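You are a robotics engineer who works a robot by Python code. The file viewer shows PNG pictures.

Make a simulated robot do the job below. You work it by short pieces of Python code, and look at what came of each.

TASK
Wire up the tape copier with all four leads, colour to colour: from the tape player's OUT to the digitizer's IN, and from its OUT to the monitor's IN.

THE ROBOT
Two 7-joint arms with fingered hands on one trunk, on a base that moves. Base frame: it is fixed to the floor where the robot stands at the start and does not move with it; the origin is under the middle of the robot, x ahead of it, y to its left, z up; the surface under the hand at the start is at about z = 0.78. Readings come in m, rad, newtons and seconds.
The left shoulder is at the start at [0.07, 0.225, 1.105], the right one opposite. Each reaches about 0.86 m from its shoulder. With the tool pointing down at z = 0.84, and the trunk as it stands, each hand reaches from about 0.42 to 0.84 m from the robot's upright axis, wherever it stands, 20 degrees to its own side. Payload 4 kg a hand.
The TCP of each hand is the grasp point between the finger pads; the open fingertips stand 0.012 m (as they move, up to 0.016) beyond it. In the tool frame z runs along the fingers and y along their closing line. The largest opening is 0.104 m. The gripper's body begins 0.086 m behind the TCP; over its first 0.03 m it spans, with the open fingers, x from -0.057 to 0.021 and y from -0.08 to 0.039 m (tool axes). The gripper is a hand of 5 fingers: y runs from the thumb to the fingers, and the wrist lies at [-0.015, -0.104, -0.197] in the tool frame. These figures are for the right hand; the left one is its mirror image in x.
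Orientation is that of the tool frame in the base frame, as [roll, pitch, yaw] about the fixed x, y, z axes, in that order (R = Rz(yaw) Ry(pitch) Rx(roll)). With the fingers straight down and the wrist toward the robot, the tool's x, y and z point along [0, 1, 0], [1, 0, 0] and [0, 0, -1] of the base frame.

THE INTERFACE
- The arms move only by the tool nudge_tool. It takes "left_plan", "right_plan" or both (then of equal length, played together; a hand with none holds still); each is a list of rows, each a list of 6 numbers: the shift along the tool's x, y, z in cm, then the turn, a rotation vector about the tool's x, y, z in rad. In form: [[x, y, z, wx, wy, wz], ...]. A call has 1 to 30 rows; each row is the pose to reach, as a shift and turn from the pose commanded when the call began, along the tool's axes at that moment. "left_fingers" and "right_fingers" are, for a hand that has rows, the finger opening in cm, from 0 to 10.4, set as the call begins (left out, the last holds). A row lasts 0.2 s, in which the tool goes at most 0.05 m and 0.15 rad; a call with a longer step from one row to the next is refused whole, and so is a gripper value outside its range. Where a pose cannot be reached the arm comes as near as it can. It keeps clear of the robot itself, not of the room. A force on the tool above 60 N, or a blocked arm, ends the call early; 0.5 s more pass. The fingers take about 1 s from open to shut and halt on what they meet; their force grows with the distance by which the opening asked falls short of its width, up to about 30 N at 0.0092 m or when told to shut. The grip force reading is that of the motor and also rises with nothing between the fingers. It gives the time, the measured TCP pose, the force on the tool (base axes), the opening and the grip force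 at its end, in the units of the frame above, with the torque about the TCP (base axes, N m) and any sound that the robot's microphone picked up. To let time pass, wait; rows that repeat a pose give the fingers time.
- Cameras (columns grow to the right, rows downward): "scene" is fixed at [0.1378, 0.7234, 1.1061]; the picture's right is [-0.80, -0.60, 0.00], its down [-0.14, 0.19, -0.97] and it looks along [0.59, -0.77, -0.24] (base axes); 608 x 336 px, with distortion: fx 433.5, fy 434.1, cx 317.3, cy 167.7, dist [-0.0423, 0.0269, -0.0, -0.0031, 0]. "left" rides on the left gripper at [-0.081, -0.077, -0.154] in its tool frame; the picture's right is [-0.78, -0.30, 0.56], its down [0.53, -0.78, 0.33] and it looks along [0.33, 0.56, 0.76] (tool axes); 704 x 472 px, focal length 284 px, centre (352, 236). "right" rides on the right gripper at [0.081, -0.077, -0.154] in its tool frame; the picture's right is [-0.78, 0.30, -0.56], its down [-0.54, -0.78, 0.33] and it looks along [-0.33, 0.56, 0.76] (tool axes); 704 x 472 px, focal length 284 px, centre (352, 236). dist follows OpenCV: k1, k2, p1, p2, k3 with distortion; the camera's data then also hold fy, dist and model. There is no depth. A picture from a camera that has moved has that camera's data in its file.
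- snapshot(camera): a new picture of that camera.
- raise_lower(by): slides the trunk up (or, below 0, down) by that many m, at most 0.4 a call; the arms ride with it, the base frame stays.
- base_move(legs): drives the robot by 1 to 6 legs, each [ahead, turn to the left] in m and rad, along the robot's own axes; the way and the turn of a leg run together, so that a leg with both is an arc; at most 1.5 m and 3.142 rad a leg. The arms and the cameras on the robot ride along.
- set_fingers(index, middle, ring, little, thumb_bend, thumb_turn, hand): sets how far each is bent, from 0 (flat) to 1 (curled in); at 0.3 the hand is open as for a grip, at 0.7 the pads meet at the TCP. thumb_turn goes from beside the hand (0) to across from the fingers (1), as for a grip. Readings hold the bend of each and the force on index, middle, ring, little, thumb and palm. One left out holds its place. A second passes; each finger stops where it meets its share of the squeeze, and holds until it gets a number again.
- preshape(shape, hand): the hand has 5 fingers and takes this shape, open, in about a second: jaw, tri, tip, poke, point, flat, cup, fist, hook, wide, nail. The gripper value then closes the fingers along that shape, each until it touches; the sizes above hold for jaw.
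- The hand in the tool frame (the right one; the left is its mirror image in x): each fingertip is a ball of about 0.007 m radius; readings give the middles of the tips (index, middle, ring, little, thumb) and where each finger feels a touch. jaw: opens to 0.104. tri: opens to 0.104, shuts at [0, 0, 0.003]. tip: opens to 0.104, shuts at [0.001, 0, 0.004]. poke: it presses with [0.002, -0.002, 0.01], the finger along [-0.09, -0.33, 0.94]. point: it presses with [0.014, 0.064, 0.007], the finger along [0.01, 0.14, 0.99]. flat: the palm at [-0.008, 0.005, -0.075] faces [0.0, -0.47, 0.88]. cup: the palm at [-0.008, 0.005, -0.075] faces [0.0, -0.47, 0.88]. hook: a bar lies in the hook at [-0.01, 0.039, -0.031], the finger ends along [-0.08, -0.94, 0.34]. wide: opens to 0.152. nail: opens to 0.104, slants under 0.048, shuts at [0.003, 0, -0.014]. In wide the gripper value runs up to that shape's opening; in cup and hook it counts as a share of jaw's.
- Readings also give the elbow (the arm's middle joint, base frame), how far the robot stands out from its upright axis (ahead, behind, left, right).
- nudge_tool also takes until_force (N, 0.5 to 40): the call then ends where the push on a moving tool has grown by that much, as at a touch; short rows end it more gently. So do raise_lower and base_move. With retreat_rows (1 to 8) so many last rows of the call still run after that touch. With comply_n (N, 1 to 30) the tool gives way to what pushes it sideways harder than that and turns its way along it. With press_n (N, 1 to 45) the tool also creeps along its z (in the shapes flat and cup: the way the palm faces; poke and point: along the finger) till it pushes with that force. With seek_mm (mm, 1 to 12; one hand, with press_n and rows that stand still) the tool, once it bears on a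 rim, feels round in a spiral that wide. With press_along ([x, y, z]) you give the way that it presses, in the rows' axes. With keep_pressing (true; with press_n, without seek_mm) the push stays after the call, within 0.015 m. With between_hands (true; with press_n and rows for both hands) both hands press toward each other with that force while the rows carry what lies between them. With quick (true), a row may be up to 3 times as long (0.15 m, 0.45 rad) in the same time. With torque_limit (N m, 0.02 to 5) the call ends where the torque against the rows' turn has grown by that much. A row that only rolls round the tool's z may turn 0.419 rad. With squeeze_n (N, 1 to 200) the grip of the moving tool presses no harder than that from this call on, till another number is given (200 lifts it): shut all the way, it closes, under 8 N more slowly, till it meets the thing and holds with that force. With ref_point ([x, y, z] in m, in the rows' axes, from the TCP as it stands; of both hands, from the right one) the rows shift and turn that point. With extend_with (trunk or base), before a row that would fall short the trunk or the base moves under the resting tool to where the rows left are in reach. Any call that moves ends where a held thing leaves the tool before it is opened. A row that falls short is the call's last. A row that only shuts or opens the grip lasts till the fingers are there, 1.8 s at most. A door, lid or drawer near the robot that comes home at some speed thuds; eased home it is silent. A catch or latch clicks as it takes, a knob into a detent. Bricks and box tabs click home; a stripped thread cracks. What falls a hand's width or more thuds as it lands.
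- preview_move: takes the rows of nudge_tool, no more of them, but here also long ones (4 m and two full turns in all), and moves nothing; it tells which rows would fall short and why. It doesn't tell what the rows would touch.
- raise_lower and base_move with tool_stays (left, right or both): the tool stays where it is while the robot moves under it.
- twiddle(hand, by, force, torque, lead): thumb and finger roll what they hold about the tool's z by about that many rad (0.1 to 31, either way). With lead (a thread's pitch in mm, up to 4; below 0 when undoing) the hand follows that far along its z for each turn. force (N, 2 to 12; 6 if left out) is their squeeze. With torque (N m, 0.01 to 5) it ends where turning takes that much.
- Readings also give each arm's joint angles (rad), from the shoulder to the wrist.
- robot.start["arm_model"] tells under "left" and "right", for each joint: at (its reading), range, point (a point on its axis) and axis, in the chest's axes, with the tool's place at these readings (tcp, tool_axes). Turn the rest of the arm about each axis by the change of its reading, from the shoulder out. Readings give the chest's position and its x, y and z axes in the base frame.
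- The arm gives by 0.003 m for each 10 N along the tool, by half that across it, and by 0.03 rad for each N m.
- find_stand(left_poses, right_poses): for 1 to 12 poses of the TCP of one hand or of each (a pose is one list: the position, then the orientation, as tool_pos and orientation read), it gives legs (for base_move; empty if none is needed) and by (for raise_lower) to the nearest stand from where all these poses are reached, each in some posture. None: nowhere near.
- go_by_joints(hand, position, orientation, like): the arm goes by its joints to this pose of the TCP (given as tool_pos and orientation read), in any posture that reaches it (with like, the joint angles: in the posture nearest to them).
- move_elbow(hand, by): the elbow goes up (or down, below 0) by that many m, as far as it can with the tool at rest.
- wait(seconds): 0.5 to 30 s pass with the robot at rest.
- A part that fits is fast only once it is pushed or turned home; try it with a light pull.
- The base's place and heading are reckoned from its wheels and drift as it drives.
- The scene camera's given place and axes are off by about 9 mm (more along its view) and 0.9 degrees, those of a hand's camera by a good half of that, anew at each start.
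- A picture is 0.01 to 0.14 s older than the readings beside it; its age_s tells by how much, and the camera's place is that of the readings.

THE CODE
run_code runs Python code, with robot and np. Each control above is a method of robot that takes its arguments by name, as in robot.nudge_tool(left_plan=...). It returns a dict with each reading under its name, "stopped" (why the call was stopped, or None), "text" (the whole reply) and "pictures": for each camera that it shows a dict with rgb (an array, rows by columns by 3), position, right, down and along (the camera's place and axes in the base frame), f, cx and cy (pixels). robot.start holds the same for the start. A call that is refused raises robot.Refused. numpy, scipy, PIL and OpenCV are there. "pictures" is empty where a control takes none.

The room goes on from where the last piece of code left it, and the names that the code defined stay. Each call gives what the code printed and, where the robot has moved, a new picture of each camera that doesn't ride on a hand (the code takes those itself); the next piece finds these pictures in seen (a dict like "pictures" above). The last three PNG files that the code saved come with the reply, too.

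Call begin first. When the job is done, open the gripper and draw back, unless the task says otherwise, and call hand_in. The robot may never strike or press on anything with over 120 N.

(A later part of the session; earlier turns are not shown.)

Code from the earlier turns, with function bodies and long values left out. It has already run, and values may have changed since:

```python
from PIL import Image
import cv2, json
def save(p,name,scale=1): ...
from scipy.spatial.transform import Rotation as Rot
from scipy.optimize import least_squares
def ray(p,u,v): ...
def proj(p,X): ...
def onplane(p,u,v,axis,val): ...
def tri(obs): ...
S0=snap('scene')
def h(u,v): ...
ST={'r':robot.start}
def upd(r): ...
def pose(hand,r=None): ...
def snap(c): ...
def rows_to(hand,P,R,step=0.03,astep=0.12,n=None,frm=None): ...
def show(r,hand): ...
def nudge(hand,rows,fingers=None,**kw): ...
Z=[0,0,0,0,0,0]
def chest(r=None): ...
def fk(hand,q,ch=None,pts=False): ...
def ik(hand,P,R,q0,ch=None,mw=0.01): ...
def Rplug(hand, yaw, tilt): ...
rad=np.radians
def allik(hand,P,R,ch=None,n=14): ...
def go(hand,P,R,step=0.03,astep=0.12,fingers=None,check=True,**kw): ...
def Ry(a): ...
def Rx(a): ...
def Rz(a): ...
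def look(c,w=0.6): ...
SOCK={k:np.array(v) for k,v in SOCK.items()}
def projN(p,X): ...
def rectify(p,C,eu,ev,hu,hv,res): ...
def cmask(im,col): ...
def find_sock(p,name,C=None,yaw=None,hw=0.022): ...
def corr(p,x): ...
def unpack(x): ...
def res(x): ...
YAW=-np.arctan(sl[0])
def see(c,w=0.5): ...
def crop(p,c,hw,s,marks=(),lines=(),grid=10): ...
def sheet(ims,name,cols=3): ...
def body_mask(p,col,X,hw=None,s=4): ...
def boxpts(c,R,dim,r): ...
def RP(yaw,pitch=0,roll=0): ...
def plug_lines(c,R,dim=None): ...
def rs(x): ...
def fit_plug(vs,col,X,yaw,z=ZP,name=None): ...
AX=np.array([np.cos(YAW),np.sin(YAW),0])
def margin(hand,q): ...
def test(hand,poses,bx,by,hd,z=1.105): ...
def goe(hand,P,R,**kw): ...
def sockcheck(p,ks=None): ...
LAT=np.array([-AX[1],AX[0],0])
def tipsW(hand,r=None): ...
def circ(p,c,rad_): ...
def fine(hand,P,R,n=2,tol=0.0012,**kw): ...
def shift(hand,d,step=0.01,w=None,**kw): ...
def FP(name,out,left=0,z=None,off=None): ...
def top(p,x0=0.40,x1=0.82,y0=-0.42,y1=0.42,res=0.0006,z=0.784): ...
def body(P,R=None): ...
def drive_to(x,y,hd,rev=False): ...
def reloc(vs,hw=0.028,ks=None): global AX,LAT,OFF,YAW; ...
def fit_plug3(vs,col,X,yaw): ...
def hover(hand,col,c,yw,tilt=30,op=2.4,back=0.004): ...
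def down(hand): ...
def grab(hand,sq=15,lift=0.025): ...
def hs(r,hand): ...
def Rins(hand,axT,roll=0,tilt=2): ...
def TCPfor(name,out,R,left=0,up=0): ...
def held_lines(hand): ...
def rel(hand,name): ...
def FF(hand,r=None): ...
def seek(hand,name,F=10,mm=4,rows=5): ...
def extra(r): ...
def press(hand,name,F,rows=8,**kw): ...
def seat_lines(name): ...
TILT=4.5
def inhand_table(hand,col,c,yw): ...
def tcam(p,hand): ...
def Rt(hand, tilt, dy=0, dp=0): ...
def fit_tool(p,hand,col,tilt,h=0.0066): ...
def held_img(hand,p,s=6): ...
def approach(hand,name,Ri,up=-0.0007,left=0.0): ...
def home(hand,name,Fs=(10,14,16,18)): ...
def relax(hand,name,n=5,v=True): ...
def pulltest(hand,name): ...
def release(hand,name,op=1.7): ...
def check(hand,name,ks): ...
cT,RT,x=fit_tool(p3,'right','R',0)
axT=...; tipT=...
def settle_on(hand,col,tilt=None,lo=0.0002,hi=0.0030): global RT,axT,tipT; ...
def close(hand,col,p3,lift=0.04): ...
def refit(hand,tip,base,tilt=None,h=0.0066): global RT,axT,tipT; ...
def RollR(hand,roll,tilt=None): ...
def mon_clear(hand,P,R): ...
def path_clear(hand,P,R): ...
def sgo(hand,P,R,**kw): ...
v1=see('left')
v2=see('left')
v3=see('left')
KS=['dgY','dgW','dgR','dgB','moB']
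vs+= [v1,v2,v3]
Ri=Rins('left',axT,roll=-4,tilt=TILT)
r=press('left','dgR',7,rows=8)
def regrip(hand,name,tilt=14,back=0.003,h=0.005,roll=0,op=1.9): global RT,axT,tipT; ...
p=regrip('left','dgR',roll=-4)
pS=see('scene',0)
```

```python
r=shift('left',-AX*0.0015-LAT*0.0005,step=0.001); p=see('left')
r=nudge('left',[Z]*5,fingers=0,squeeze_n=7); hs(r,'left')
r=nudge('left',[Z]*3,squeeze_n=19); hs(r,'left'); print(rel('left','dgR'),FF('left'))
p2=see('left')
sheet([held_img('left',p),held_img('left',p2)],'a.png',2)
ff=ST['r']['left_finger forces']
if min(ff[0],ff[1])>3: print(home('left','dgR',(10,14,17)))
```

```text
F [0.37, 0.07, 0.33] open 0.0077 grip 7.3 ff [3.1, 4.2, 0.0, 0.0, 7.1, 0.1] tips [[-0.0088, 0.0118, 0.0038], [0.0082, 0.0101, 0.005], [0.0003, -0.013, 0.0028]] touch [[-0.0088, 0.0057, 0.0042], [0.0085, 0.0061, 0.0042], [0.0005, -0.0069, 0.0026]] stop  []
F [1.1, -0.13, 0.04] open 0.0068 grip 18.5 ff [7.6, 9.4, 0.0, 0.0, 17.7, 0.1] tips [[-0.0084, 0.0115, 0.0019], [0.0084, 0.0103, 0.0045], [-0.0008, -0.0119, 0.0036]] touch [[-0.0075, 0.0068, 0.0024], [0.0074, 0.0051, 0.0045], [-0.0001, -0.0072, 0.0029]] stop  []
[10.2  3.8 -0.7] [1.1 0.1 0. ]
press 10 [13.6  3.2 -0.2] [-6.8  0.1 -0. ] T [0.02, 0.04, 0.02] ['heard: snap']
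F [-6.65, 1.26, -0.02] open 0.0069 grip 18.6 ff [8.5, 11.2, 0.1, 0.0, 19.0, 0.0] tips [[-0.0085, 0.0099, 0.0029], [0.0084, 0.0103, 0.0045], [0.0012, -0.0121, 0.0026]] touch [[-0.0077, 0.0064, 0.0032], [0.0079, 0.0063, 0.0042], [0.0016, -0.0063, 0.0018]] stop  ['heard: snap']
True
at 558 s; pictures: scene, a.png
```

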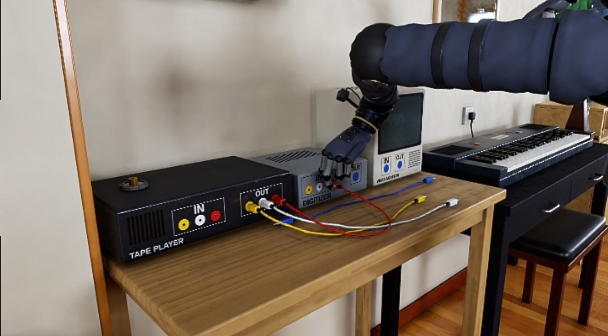

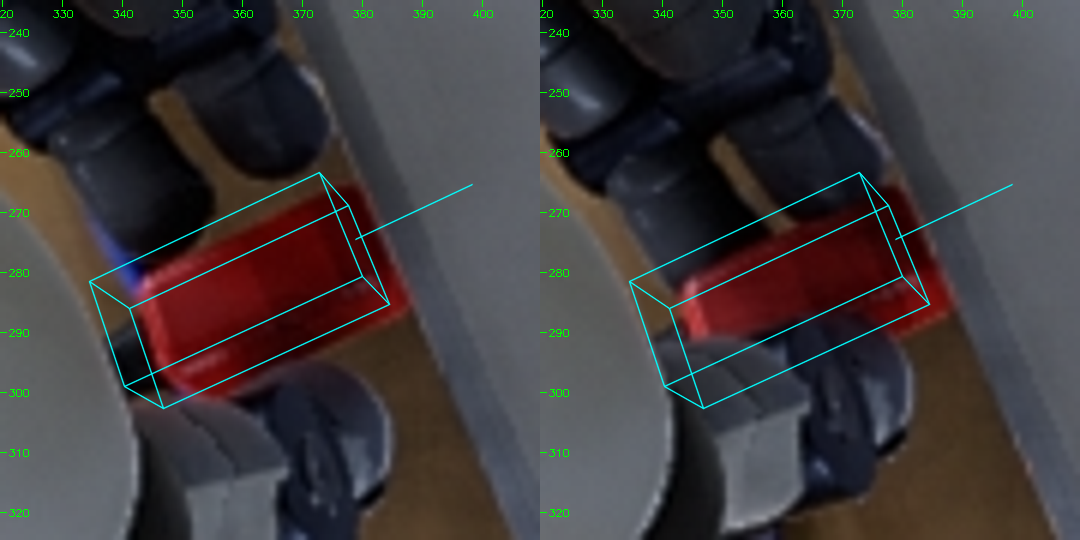

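```python
def pulltest(hand,name):
    for i in range(8):
        r=shift(hand,-AX*0.0006,step=0.0007); upd(robot.wait(seconds=.5)); f=FF(hand)
        if f[0]>2.5: break
    print('  pull',rel(hand,name),f,extra(r))
    shift(hand,AX*0.0008,step=0.0008)
r=press('left','dgR',13,rows=8)
relax('left','dgR',v=False); print(rel('left','dgR')); pulltest('left','dgR'); release('left','dgR',op=1.9)
def check(hand,name,ks,out=0.11):
    R=Rplug(hand,YAW,rad(TILT+4)); sgo(hand,FP(name,out,0,0.875),R,step=0.015)
    p=see(hand); C=np.mean([SOCK[k] for k in ks],0)-AX*.015
    Image.fromarray(np.hstack([crop(p,projN(p,C),70,5),crop(p,projN(p,C),70,5,lines=sum([seat_lines(k) for k in ks],[]))])).save('a.png')
    return p
p=check('left','dgW',['dgR']); save(p,'b.png',1.5)
r=sgo('left',(0.53,-0.12,0.90),Rplug('left',rad(-90),rad(TILT)),fingers=2.4)
pw=see('left'); Image.fromarray(top(pw)).save('c.png')
```

```text
press 13 [14.4  3.6 -0.3] [-11.3   0.9   0.1] T [0.02, 0.05, 0.0] []
F [-10.99, 2.79, 0.06] open 0.0068 grip 19.1 ff [9.6, 11.3, 0.0, 0.1, 18.6, 0.1] tips [[-0.0085, 0.0099, 0.0029], [0.0095, 0.0098, 0.0044], [0.0012, -0.0121, 0.0026]] touch [[-0.009, 0.0056, 0.0029], [0.009, 0.006, 0.0042], [0.0007, -0.0077, 0.0031]] stop  []
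[12.2  2.6  0.2]
  pull [13.2  3.7 -0.5] [ 2.8 -0.7 -0.2] []
F [0.1, -0.29, 0.14] open 0.0209 grip 0.1 ff [0.1, 0.0, 0.1, 0.0, 0.0, 0.1] tips [[-0.0085, 0.016, 0.0036], [0.0089, 0.0172, 0.0035], [0.0005, -0.0186, 0.003]] touch [] stop  []
[]
F [-0.2, -0.1, -0.3] open 0.0209 grip 0.1 ff [0.0, 0.1, 0.1, 0.1, 0.0, 0.0] tips [[-0.0085, 0.016, 0.0036], [0.0089, 0.0172, 0.0035], [0.0005, -0.0186, 0.003]] touch [] stop  []
F [-1.4, -0.4, 0.0] open 0.0209 grip 0.0 ff [0.1, 0.0, 0.0, 0.1, 0.0, 0.1] tips [[-0.0085, 0.016, 0.0036], [0.0089, 0.0172, 0.0035], [0.0005, -0.0186, 0.003]] touch [] stop  []
at 581 s; pictures: scene, a.png, b.png, c.png
```

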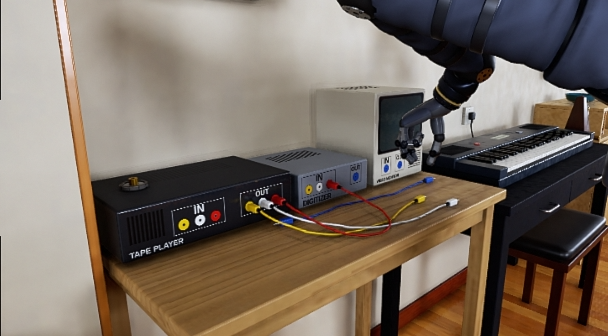

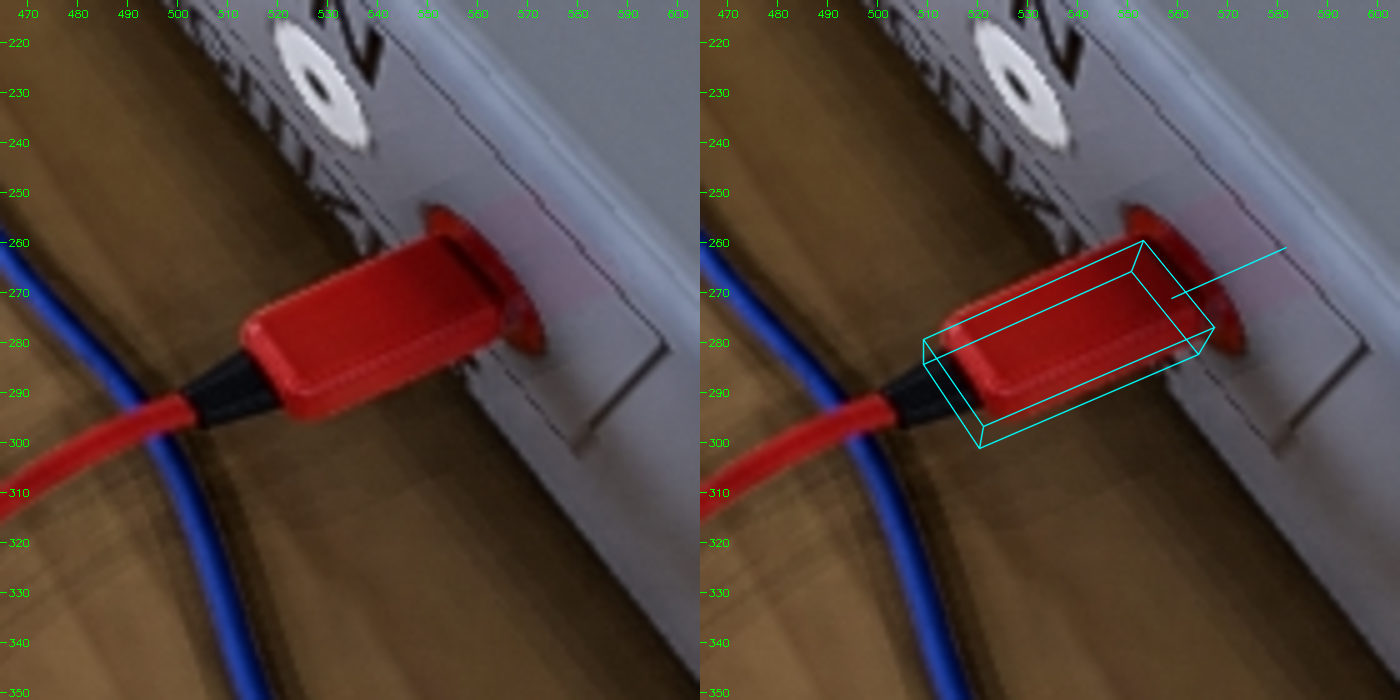

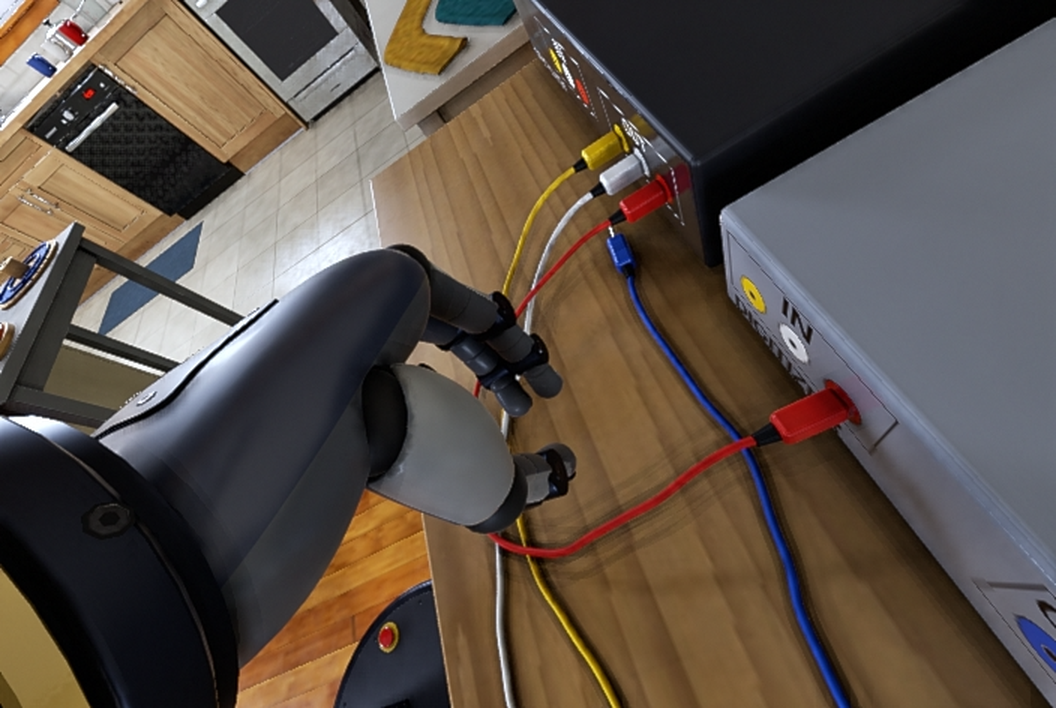

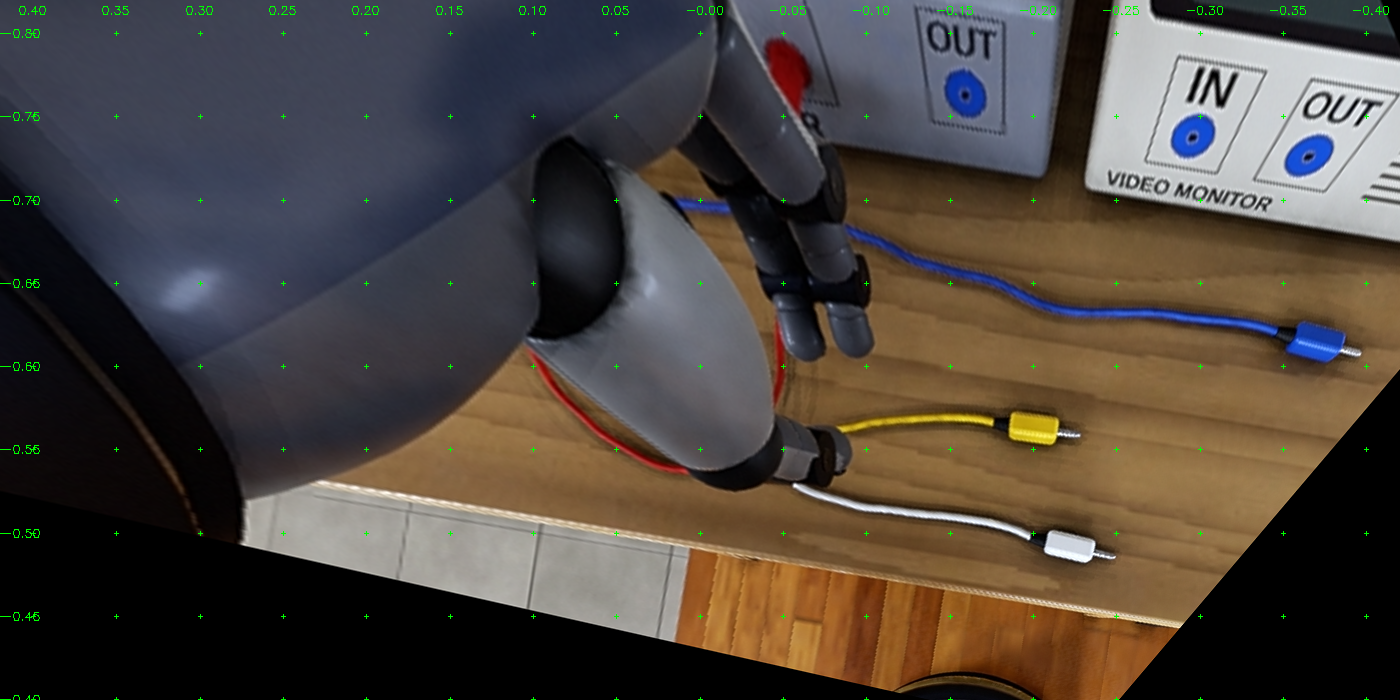

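```python
c,yw,p1,p2=hover('left','W',(0.492,-0.222),rad(-101),tilt=TILT,op=2.4,back=0.0)
p3,ok=settle_on('left','W',lo=0.0008,hi=0.003)
if ok: close('left','W',p3,lift=0.05)
```

```text
fit [ 0.4907 -0.2205  0.7868] -102.9 0.22
fine [-0.0004  0.002  -0.    ]
left pos [ 0.4908 -0.2166  0.8088] ori [3.139 0.083 1.338] F [-0.7, -0.2, -0.2] open 0.0247 grip 0.1 q [1.702, 0.162, -2.032, 2.025, 0.812, -1.283, 2.075] stopped None
elbow [0.4993, 0.0958, 1.1451]
z [0.4904, -0.2184, 0.7921] touch [None, [0.013, 0.0175, 0.0122], None, None, None] ff [0.0, 1.8, 0.0, 0.0, 0.1, 0.0] F [-0.36, 0.47, 1.61]
  plug ahead/left mm [0.4 2.5] yaw 0.5 fit 0.28
  plug ahead/left mm [1.4 1.3] yaw 0.4 fit 0.25
F [-0.06, -0.18, 1.17] open 0.0252 grip 0.1 ff [0.0, 1.4, 0.0, 0.0, 0.0, 0.0] tips [[-0.0072, 0.0192, 0.0041], [0.0082, 0.0187, 0.0035], [-0.0001, -0.02, 0.0038]] touch [[0.013, 0.0172, 0.0119]] stop  []
F [0.36, 0.0, 1.81] open 0.0094 grip 6.0 ff [2.4, 4.5, 0.0, 0.1, 5.4, 0.1] tips [[-0.0084, 0.012, 0.0043], [0.0098, 0.0112, 0.0034], [-0.0001, -0.0128, 0.0029]] touch [[-0.0091, 0.0074, 0.0043], [0.0102, 0.0067, 0.0061], [-0.0003, -0.007, 0.0031]] stop  []
F [0.25, -0.18, 1.51] open 0.0095 grip 15.9 ff [6.8, 9.2, 0.1, 0.0, 14.7, 0.0] tips [[-0.0079, 0.0122, 0.0027], [0.0098, 0.0112, 0.0034], [-0.0002, -0.0122, 0.0023]] touch [[-0.0084, 0.0074, 0.0028], [0.0087, 0.0062, 0.0054], [0.0, -0.0067, 0.0025]] stop  []
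F [0.9, 0.5, -0.2] open 0.0094 grip 15.8 ff [6.8, 8.0, 0.0, 0.0, 14.6, 0.1] tips [[-0.008, 0.0115, 0.0024], [0.0081, 0.0114, 0.0042], [0.0003, -0.0119, 0.003]] touch [[-0.0076, 0.0073, 0.0028], [0.0082, 0.0063, 0.0029], [-0.0004, -0.0072, 0.0021]] stop  []
at 600 s; pictures: scene, a.png, b.png
```

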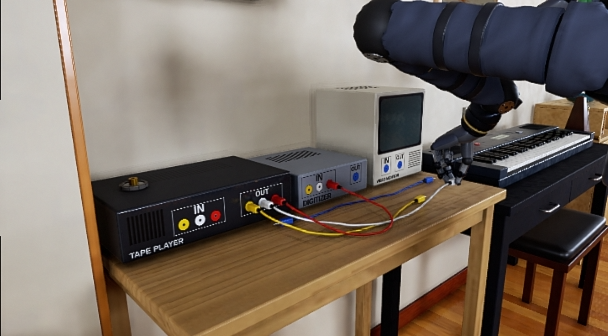

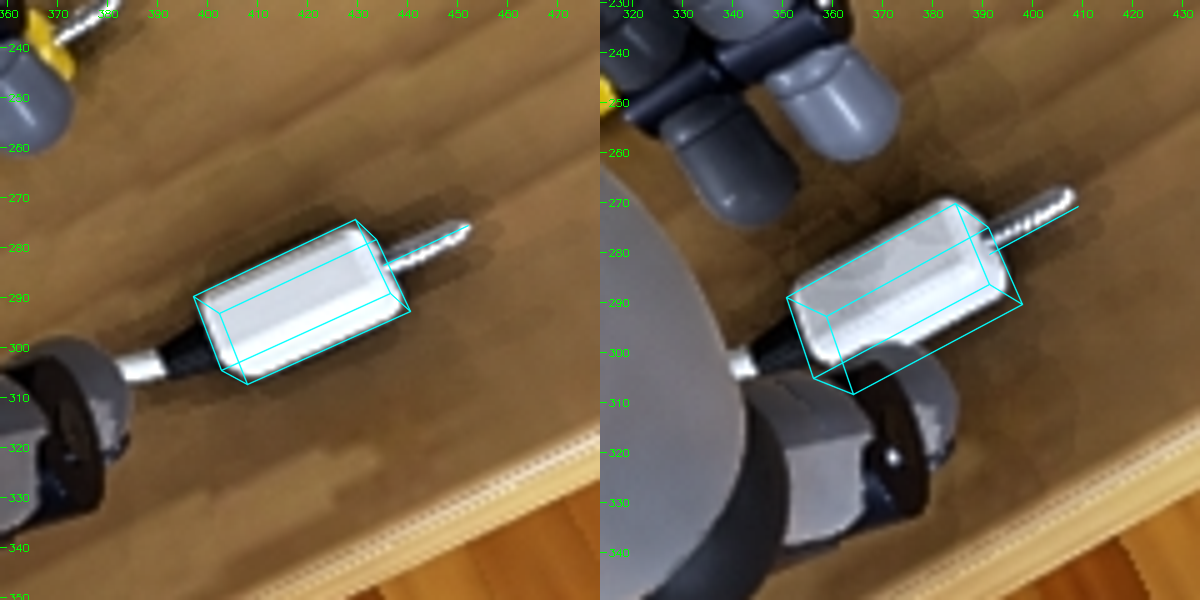

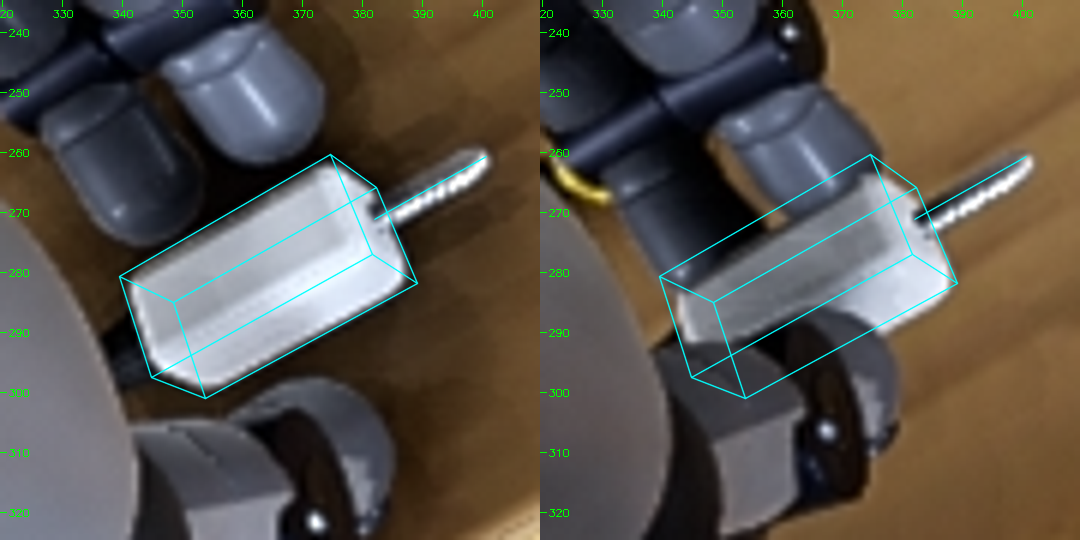

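```python
Ri=Rins('left',axT,roll=-4,tilt=TILT)
r=sgo('left',FP('dgB',0.15,0.02,0.885),Rplug('left',rad(-65),rad(TILT)),step=0.01,astep=0.06); hs(r,'left')
v1=see('left')
r=sgo('left',FP('dgW',0.13,-0.01,0.87),Rplug('left',rad(-35),rad(TILT)),step=0.01,astep=0.06); hs(r,'left')
v2=see('left')
r=sgo('left',TCPfor('dgW',0.095,Ri,up=0.015),Ri,step=0.008,astep=0.06); hs(r,'left'); show(r,'left')
v3=see('left')
KS=['dgY','dgW','dgB','moB']
for p in (v1,v2,v3): sockcheck(p,KS); print()
sheet([held_img('left',v2),held_img('left',v3)],'a.png',2); save(v3,'b.png',1.5)
```

```text
F [0.2, 0.5, -0.1] open 0.0094 grip 16.7 ff [6.7, 7.9, 0.1, 0.0, 14.6, 0.1] tips [[-0.008, 0.0115, 0.0024], [0.0081, 0.0114, 0.0042], [0.0003, -0.0119, 0.003]] touch [[-0.0086, 0.0065, 0.0033], [0.0083, 0.0058, 0.0036], [-0.0006, -0.0073, 0.0024]] stop  []
F [0.2, -0.3, -0.6] open 0.0102 grip 16.3 ff [6.4, 8.2, 0.1, 0.0, 14.7, 0.0] tips [[-0.008, 0.0115, 0.0024], [0.0081, 0.0114, 0.0042], [-0.0008, -0.0116, 0.0023]] touch [[-0.0079, 0.0073, 0.0033], [0.0074, 0.0057, 0.0036], [-0.0002, -0.007, 0.0041]] stop  []
F [-0.3, -0.8, -0.3] open 0.0101 grip 16.2 ff [6.0, 8.4, 0.0, 0.1, 14.5, 0.0] tips [[-0.0092, 0.0111, 0.0027], [0.0081, 0.0114, 0.0042], [-0.0008, -0.0116, 0.0023]] touch [[-0.0091, 0.0074, 0.0032], [0.0079, 0.0057, 0.0045], [-0.0011, -0.0067, 0.0033]] stop  []
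left pos [ 0.6103 -0.0226  0.8464] ori [-3.08   0.079  2.974] F [-0.3, -0.8, -0.3] open 0.0101 grip 16.2 q [1.691, 0.429, -1.901, 1.682, 1.396, -1.812, 2.829] stopped None
dgY D 19.1 offset mm (left,up) -2.3 2.8
dgW D 18.8 offset mm (left,up) -1.7 2.9
dgB D 20.6 offset mm (left,up) -0.9 2.6
moB D 20.1 offset mm (left,up) -0.4 0.7

dgY D 19.2 offset mm (left,up) -2.6 5.0
dgW D 19.0 offset mm (left,up) -2.0 5.4

dgY D 19.3 offset mm (left,up) -1.3 6.1
dgW D 19.0 offset mm (left,up) -0.4 6.1
at 609 s; pictures: scene, a.png, b.png
```

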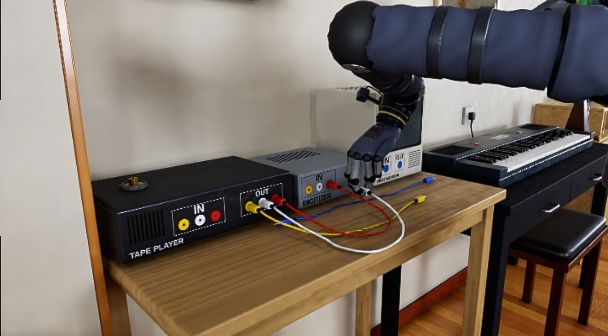

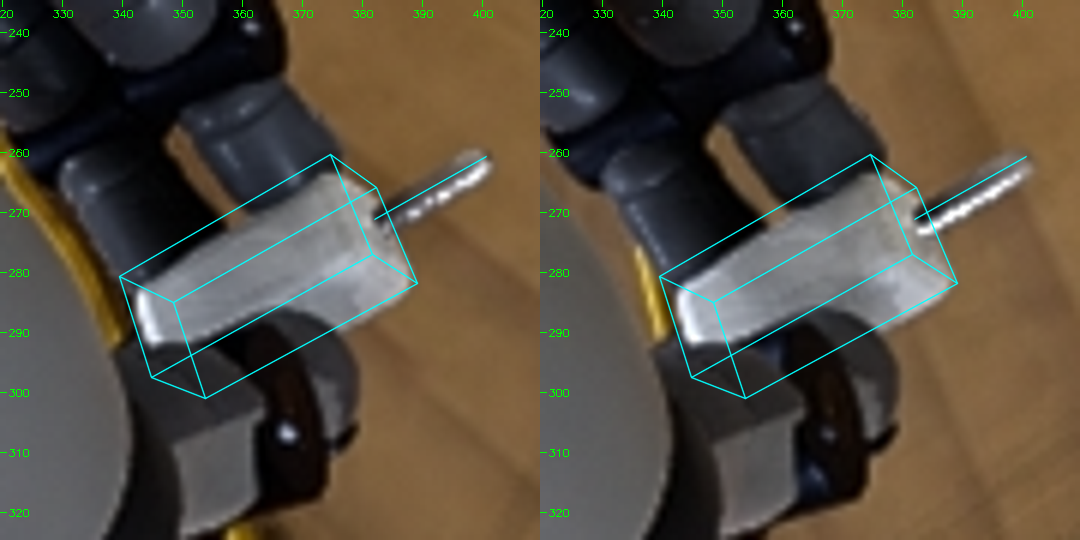

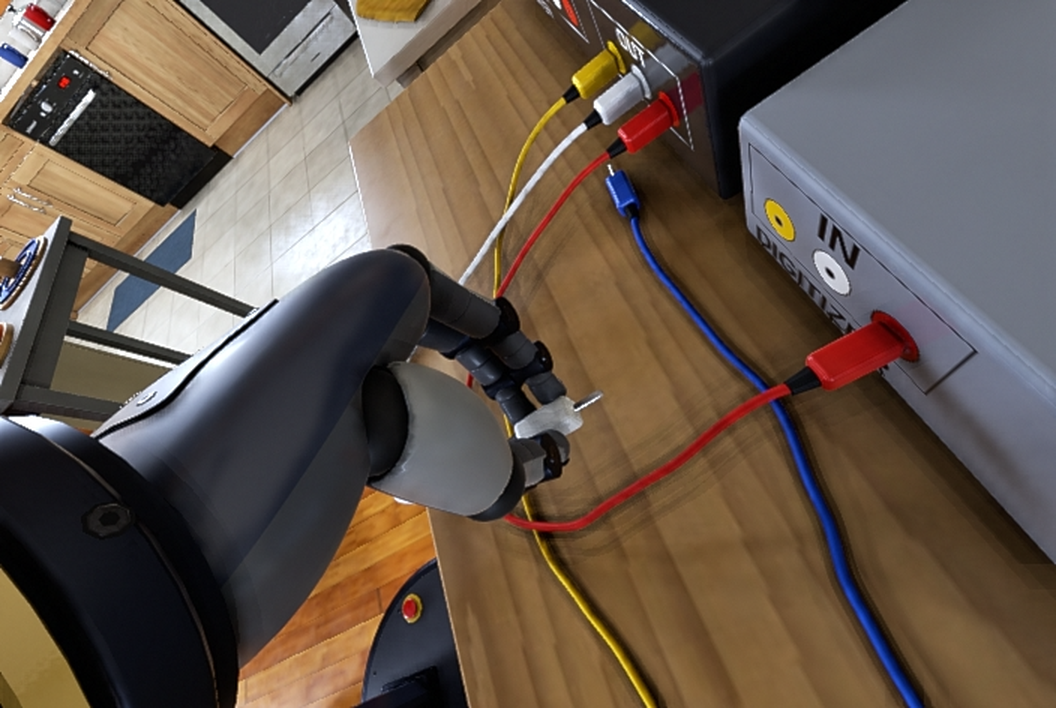

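```python
def moved(pn):
    for nm,(u0,v0,u1,v1) in {'tape':(100,195,235,262),'dg top':(262,148,330,168),'dg front':(300,172,316,205),'monitor':(374,150,422,188),'table':(470,185,508,240)}.items():
        a=cv2.cvtColor(S0['rgb'],cv2.COLOR_RGB2GRAY).astype(np.float32)[v0:v1,u0:u1]; b=cv2.cvtColor(pn['rgb'],cv2.COLOR_RGB2GRAY).astype(np.float32)[v0:v1,u0:u1]
        try:
            cc,W=cv2.findTransformECC(a,b,np.eye(2,3,dtype=np.float32),cv2.MOTION_TRANSLATION,(3,100,1e-5),None,3); print(nm,round(cc,2),W[:,2].round(2))
        except Exception as e: print(nm,'fail')
moved(see('scene',0))
def refit_dev(vs,ks,allk,zfix=0.8252):
    ob=[(p,k,b[0]) for p in vs for k in ks for b in [find_sock(p,k)] if b]
    S={k:np.r_[SOCK[k][:2],zfix] for k in allk}; c0=np.mean([S[k] for _,k,_ in ob],0)
    T=lambda x,k: c0+Rot.from_euler('z',x[2]).apply(S[k]-c0)+[x[0],x[1],0]
    s=least_squares(lambda x:np.r_[np.concatenate([projN(p,T(x,k))-uv for p,k,uv in ob]),x[2]/0.03],np.zeros(3),x_scale=[.001,.001,.01])
    print('shift along/left mm',round(s.x[:2]@AX[:2]*1000,1),round(s.x[:2]@LAT[:2]*1000,1),'turn',np.degrees(s.x[2]).round(2),'rms',np.sqrt(np.mean(s.fun**2)).round(2),len(ob))
    for k in allk: SOCK[k][:2]=T(s.x,k)[:2]
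refit_dev([v1,v2,v3,p],['dgY','dgW','dgB'],['dgY','dgW','dgR','dgB'])
```

```text
tape 0.96 [ 0.06 -0.19]
dg top 0.81 [-0.5  -0.36]
dg front 0.96 [-0.69  0.02]
monitor 0.6 [0.67 0.24]
table 1.0 [-0.03  0.02]
shift along/left mm 2.1 1.2 turn 0.03 rms 0.66 9
at 609 s; pictures: none, as the robot has not moved
```

```python
refit('left',(401,261.5),(382.5,272))
Ri=Rins('left',axT,roll=-4,tilt=TILT)
sgo('left',TCPfor('dgW',0.04,Ri,up=0.004,left=0.002),Ri,step=0.006,until_force=5)
approach('left','dgW',Ri,up=-0.0003,left=0.0008)
r=nudge('left',[Z]*2,squeeze_n=19)
r=press('left','dgW',7,rows=8)
ok=False
if rel('left','dgW')[0]>5.5:
    ok=home('left','dgW',(11,13)); print(ok)
```

```text
refit [1.4 0.3] 1.1 [ 0.11 -0.1  -0.09  0.14  0.13] [-0.0288  0.0008  0.0089]
approach [array([-11.1,   1.2,  -2.5]), array([-9. ,  1.5, -2.5]), array([-5.6,  1. , -1.7])] [-0.3  0.6 -0.1]
touch [ 4.2  1.5 -0.9] [-1.4  0.3 -0.8] True []
F [-1.35, 0.51, -0.78] open 0.009 grip 15.9 ff [5.9, 9.0, 0.1, 0.1, 14.9, 0.0] tips [[-0.0086, 0.0113, 0.0037], [0.0084, 0.0102, 0.0039], [0.0002, -0.0122, 0.0023]] touch [[-0.0087, 0.0064, 0.0027], [0.0085, 0.0063, 0.004], [0.0006, -0.0069, 0.0029]] stop  []
press 7 [ 8.4  0.5 -2.5] [-3.1 -0.5 -0.2] T [-0.01, 0.05, -0.02] []
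F [-3.12, -0.02, -0.18] open 0.0088 grip 18.9 ff [7.2, 10.0, 0.1, 0.0, 17.1, 0.1] tips [[-0.0083, 0.0112, 0.0027], [0.0102, 0.0097, 0.004], [0.0009, -0.0123, 0.0031]] touch [[-0.0078, 0.0059, 0.0028], [0.0085, 0.005, 0.0032], [0.0009, -0.0065, 0.0034]] stop  []
press 11 [12.3  2.3 -0.7] [-7.9  0.5 -0.2] T [0.03, 0.02, 0.0] []
F [-7.69, 1.77, -0.16] open 0.0087 grip 18.8 ff [8.0, 10.5, 0.0, 0.0, 17.4, 0.1] tips [[-0.0076, 0.0102, 0.0037], [0.0102, 0.0097, 0.004], [0.0024, -0.012, 0.0033]] touch [[-0.0082, 0.0062, 0.003], [0.0098, 0.0052, 0.003], [0.0017, -0.0072, 0.0027]] stop  []
press 13 [13.8  0.8  0.6] [-11.3   0.7   0.2] T [-0.01, -0.11, 0.14] []
F [-11.06, 2.57, 0.24] open 0.008 grip 19.3 ff [13.8, 9.4, 0.0, 0.0, 16.9, 0.0] tips [[-0.0076, 0.0102, 0.0037], [0.0084, 0.0098, 0.0042], [0.0012, -0.0119, 0.0029]] touch [[-0.0092, 0.0056, 0.0025], [0.0079, 0.005, 0.004], [0.0011, -0.0073, 0.0035]] stop  []
False
at 630 s; pictures: scene
```

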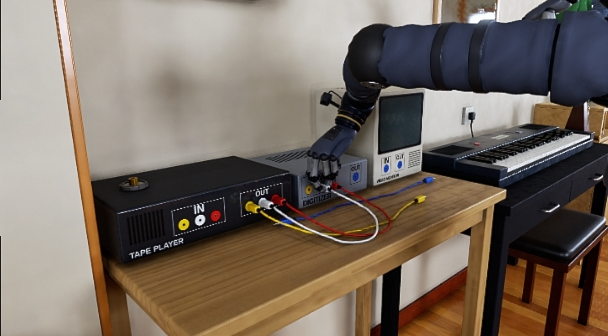

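```python
p=regrip('left','dgW',roll=-4,op=1.7,back=0.004)
sheet([held_img('left',p,8)],'a.png',1)
```

```text
relax [13.8  0.9  0.6] [-13.9  -0.   -0.2]
  relax [13.3  0.8  0.5] [-6.8  0.2  0.1]
  relax [12.5  1.6 -0.5] [-3.4  0.3  0. ]
  relax [12.4  1.7 -0.5] [-3.2 -0.6  0. ]
F [-0.96, -0.22, -0.03] open 0.0163 grip 0.0 ff [1.4, 0.1, 0.0, 0.0, 0.0, 0.0] tips [[-0.0093, 0.016, 0.0033], [0.0093, 0.0134, 0.0038], [0.0, -0.0161, 0.0034]] touch [[-0.017, 0.026, -0.0108]] stop  []
[]
F [0.21, -0.09, 0.39] open 0.0152 grip 0.0 ff [0.0, 0.1, 0.1, 0.0, 0.0, 0.1] tips [[-0.0091, 0.0158, 0.0041], [0.0089, 0.015, 0.0039], [0.0, -0.0161, 0.0034]] touch [] stop  []
offset [-0.4  0.8 -0.4]
at 638 s; pictures: scene, a.png
```

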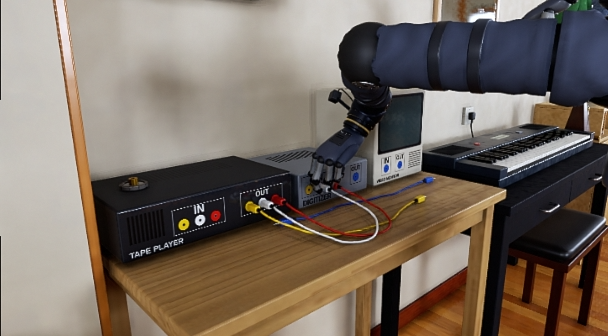

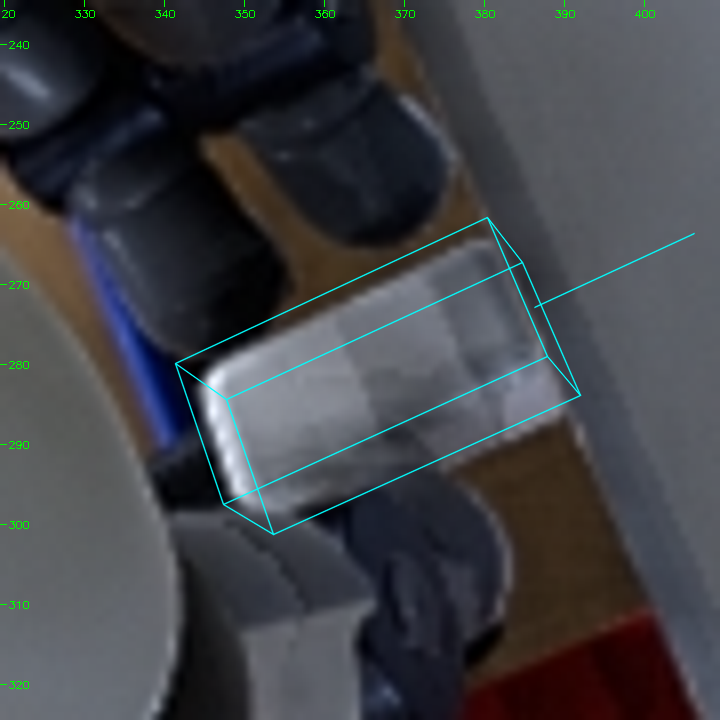

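```python
def reclose(hand,name,fwd=0.0):
    if fwd: shift(hand,AX*fwd,step=0.001)
    p=see(hand)
    r=nudge(hand,[Z]*5,fingers=0,squeeze_n=7); hs(r,hand)
    r=nudge(hand,[Z]*3,squeeze_n=17); hs(r,hand); print(rel(hand,name),FF(hand))
    p2=see(hand)
    sheet([held_img(hand,p),held_img(hand,p2)],'a.png',2)
    ff=ST['r'][hand+'_finger forces']
    if min(ff[0],ff[1])>3: return home(hand,name,(10,12,14))
ok=reclose('left','dgW',0.001); print(ok)
if ok:
    r=press('left','dgW',12,rows=8)
    relax('left','dgW',v=False); print(rel('left','dgW')); pulltest('left','dgW'); release('left','dgW',op=1.7)
    p=check('left','dgW',['dgR','dgW']); save(p,'b.png',1.5)
```

```text
F [0.08, -0.08, -0.02] open 0.0069 grip 6.7 ff [3.9, 3.6, 0.0, 0.0, 7.6, 0.1] tips [[-0.0092, 0.0101, 0.0047], [0.0094, 0.0109, 0.0046], [-0.0003, -0.013, 0.0037]] touch [[-0.0093, 0.0055, 0.0037], [0.0096, 0.0059, 0.0039], [0.0005, -0.0067, 0.0028]] stop  []
F [0.29, -0.57, 0.26] open 0.0069 grip 16.9 ff [8.6, 7.4, 0.0, 0.0, 16.1, 0.1] tips [[-0.0087, 0.0103, 0.0039], [0.0099, 0.0092, 0.0036], [0.0008, -0.012, 0.0029]] touch [[-0.0092, 0.0058, 0.0047], [0.0098, 0.0062, 0.0044], [0.0012, -0.0067, 0.0032]] stop  []
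[13.4  1.5 -1.2] [ 0.4 -0.5  0.3]
press 10 [15.3  0.9 -0.4] [-7.4  0.4  0.4] T [0.0, 0.02, 0.05] []
F [-7.19, 1.61, 0.37] open 0.0064 grip 17.1 ff [9.2, 8.3, 0.1, 0.0, 16.7, 0.0] tips [[-0.0079, 0.0098, 0.0037], [0.0088, 0.0103, 0.0044], [0.0008, -0.012, 0.0029]] touch [[-0.0078, 0.0052, 0.0043], [0.0086, 0.0055, 0.0042], [0.0003, -0.0063, 0.0029]] stop  []
press 12 [15.4  0.6 -0.5] [-11.1   0.9   0.5] T [0.0, 0.01, 0.02] []
F [-10.81, 2.8, 0.54] open 0.0067 grip 16.5 ff [9.8, 8.1, 0.0, 0.0, 17.6, 0.0] tips [[-0.0079, 0.0098, 0.0037], [0.0088, 0.0103, 0.0044], [0.0008, -0.012, 0.0029]] touch [[-0.0077, 0.0054, 0.004], [0.0094, 0.0058, 0.0041], [0.0009, -0.0067, 0.0027]] stop  []
press 14 [15.4  0.4 -0.5] [-13.2   0.5   0.8] T [0.02, 0.04, 0.04] []
F [-12.92, 2.67, 0.81] open 0.0062 grip 16.5 ff [10.3, 8.2, 0.0, 0.0, 18.4, 0.0] tips [[-0.0079, 0.0098, 0.0037], [0.0088, 0.0103, 0.0044], [0.0008, -0.012, 0.0029]] touch [[-0.0071, 0.0058, 0.0041], [0.0092, 0.0061, 0.0036], [0.001, -0.0073, 0.0033]] stop  []
False
at 649 s; pictures: scene, a.png
```

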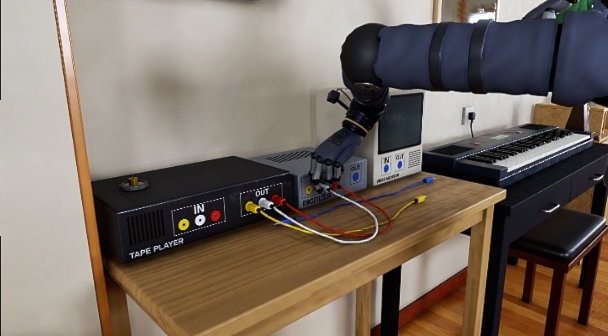

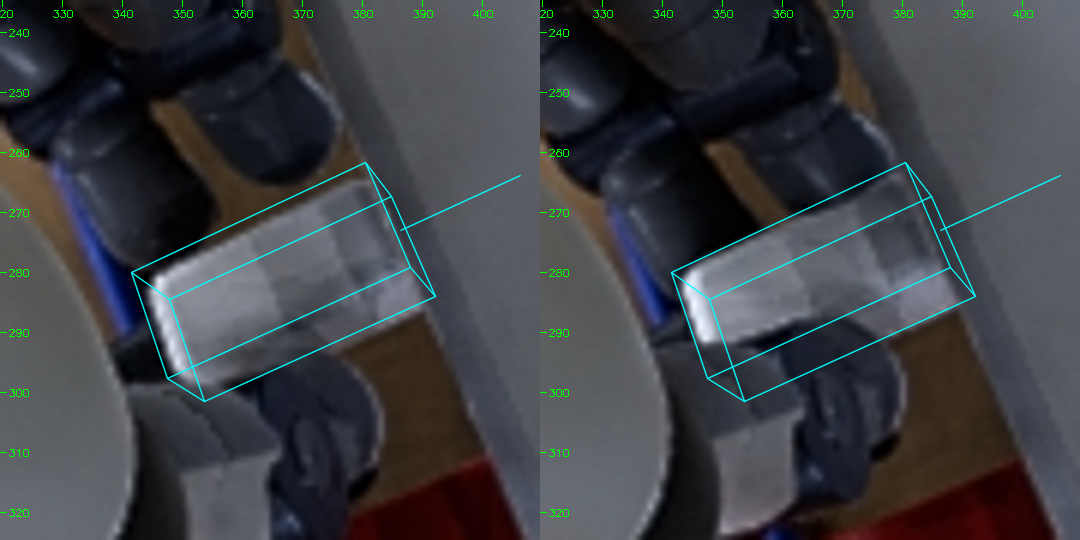

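```python
def upd(r):
    if 'left_tool_pos' in r: ST['r']=r
    for l in r['text'].split('\n'):
        if l.startswith('heard'): print('   >>>',l,'at',r.get('clock'))
    return r
relax('left','dgW')
for i in range(10):
    r=shift('left',-AX*0.0005,step=0.0006); upd(robot.wait(seconds=.5)); f=FF('left'); print('pull',rel('left','dgW'),f)
    if f[0]>4.8: break
p=see('left',0); sheet([held_img('left',p,8)],'a.png',1)
```

```text
relax [15.4  0.4 -0.5] [-13.1   0.4   0.7]
  relax [14.6  1.6  0.2] [-8.4  0.3  0.1]
  relax [13.9  0.9 -0.9] [-4.8 -1.1  0.2]
  relax [13.6  0.3 -0.9] [-3.   0.1 -0. ]
  relax [13.3 -1.1 -0.3] [-1.2  0.6  0.1]
pull [13.4 -1.1 -0.2] [-1.6  0.2 -0. ]
pull [12.9 -0.7  0.1] [ 1.4 -1.3  0. ]
pull [14.1  1.9 -0.6] [ 2.  -1.7  0. ]
pull [14.1  1.9 -0.6] [ 2.  -1.2  0.3]
pull [13.7  1.8 -0.7] [ 4.7 -1.5  0.5]
pull [13.7  1.9 -0.6] [ 5.3 -1.8  0.8]
at 660 s; pictures: scene, a.png
```

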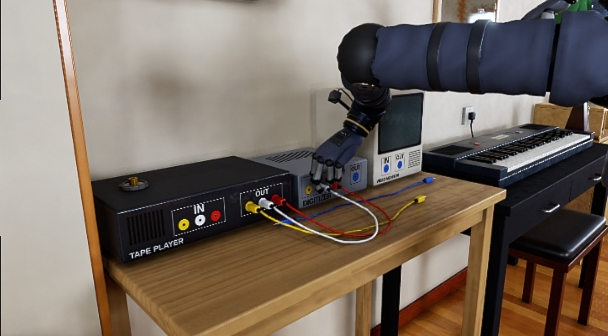

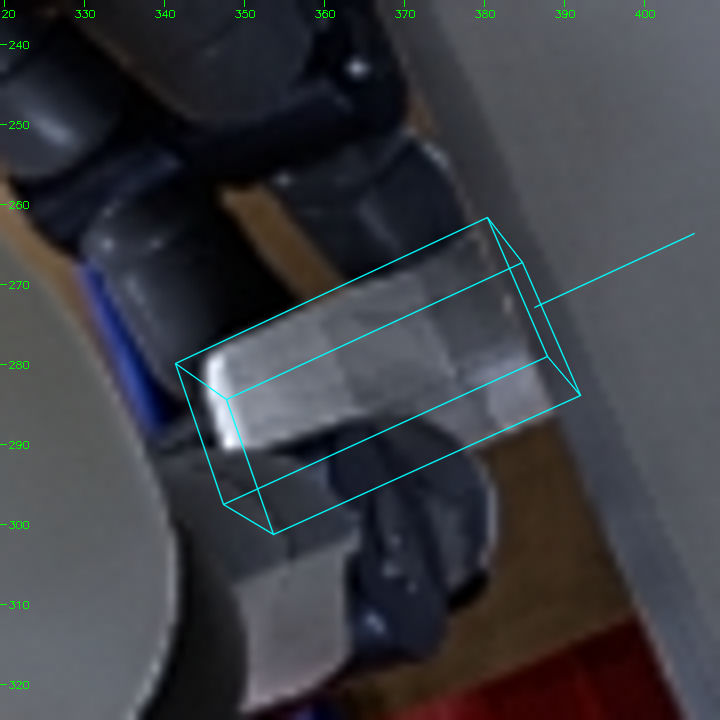

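```python
r=press('left','dgW',11,rows=10)
relax('left','dgW',v=False); release('left','dgW',op=1.7)
p=check('left','dgW',['dgR','dgW'],out=0.095); save(p,'b.png',1.5)
def axial(p,ks,name='d.png'):
    C=np.mean([SOCK[k] for k in ks],0)-AX*0.018+[0,0,0.004]
    im,G=rectify(p,C,-LAT,-AX,0.02+0.016*len(ks),0.03,0.0001)
    for d in (0,0.028):
        y=int((0.03-0.018+d)/0.0001); cv2.line(im,(0,y),(im.shape[1],y),(0,255,0),1)
    Image.fromarray(im).save(name)
axial(p,['dgR','dgW'])
```

```text
press 11 [15.7  0.4  0.4] [-8.5 -0.6  1.2] T [-0.02, 0.07, 0.04] []
F [-8.47, 0.79, 1.19] open 0.0055 grip 17.3 ff [9.5, 7.7, 0.1, 0.0, 18.0, 0.0] tips [[-0.0081, 0.0097, 0.0036], [0.0088, 0.0103, 0.0044], [0.0005, -0.0119, 0.0028]] touch [[-0.0095, 0.0047, 0.0051], [0.0094, 0.0056, 0.0036], [0.0006, -0.0083, 0.0038]] stop  []
F [-0.36, -0.06, -0.1] open 0.0159 grip 0.1 ff [0.0, 0.1, 0.1, 0.0, 0.0, 0.1] tips [[-0.0089, 0.0147, 0.0039], [0.009, 0.0155, 0.0038], [0.0003, -0.017, 0.004]] touch [] stop  []
[]
F [0.2, 0.0, 0.5] open 0.0159 grip 0.1 ff [0.0, 0.0, 0.1, 0.1, 0.0, 0.0] tips [[-0.0089, 0.0147, 0.0039], [0.009, 0.0155, 0.0038], [0.0003, -0.017, 0.004]] touch [] stop  []
F [-0.4, 0.8, 0.7] open 0.0159 grip 0.0 ff [0.0, 0.1, 0.0, 0.1, 0.0, 0.1] tips [[-0.0089, 0.0147, 0.0039], [0.009, 0.0155, 0.0038], [0.0003, -0.017, 0.004]] touch [] stop  []
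at 675 s; pictures: scene, a.png, b.png, d.png
```

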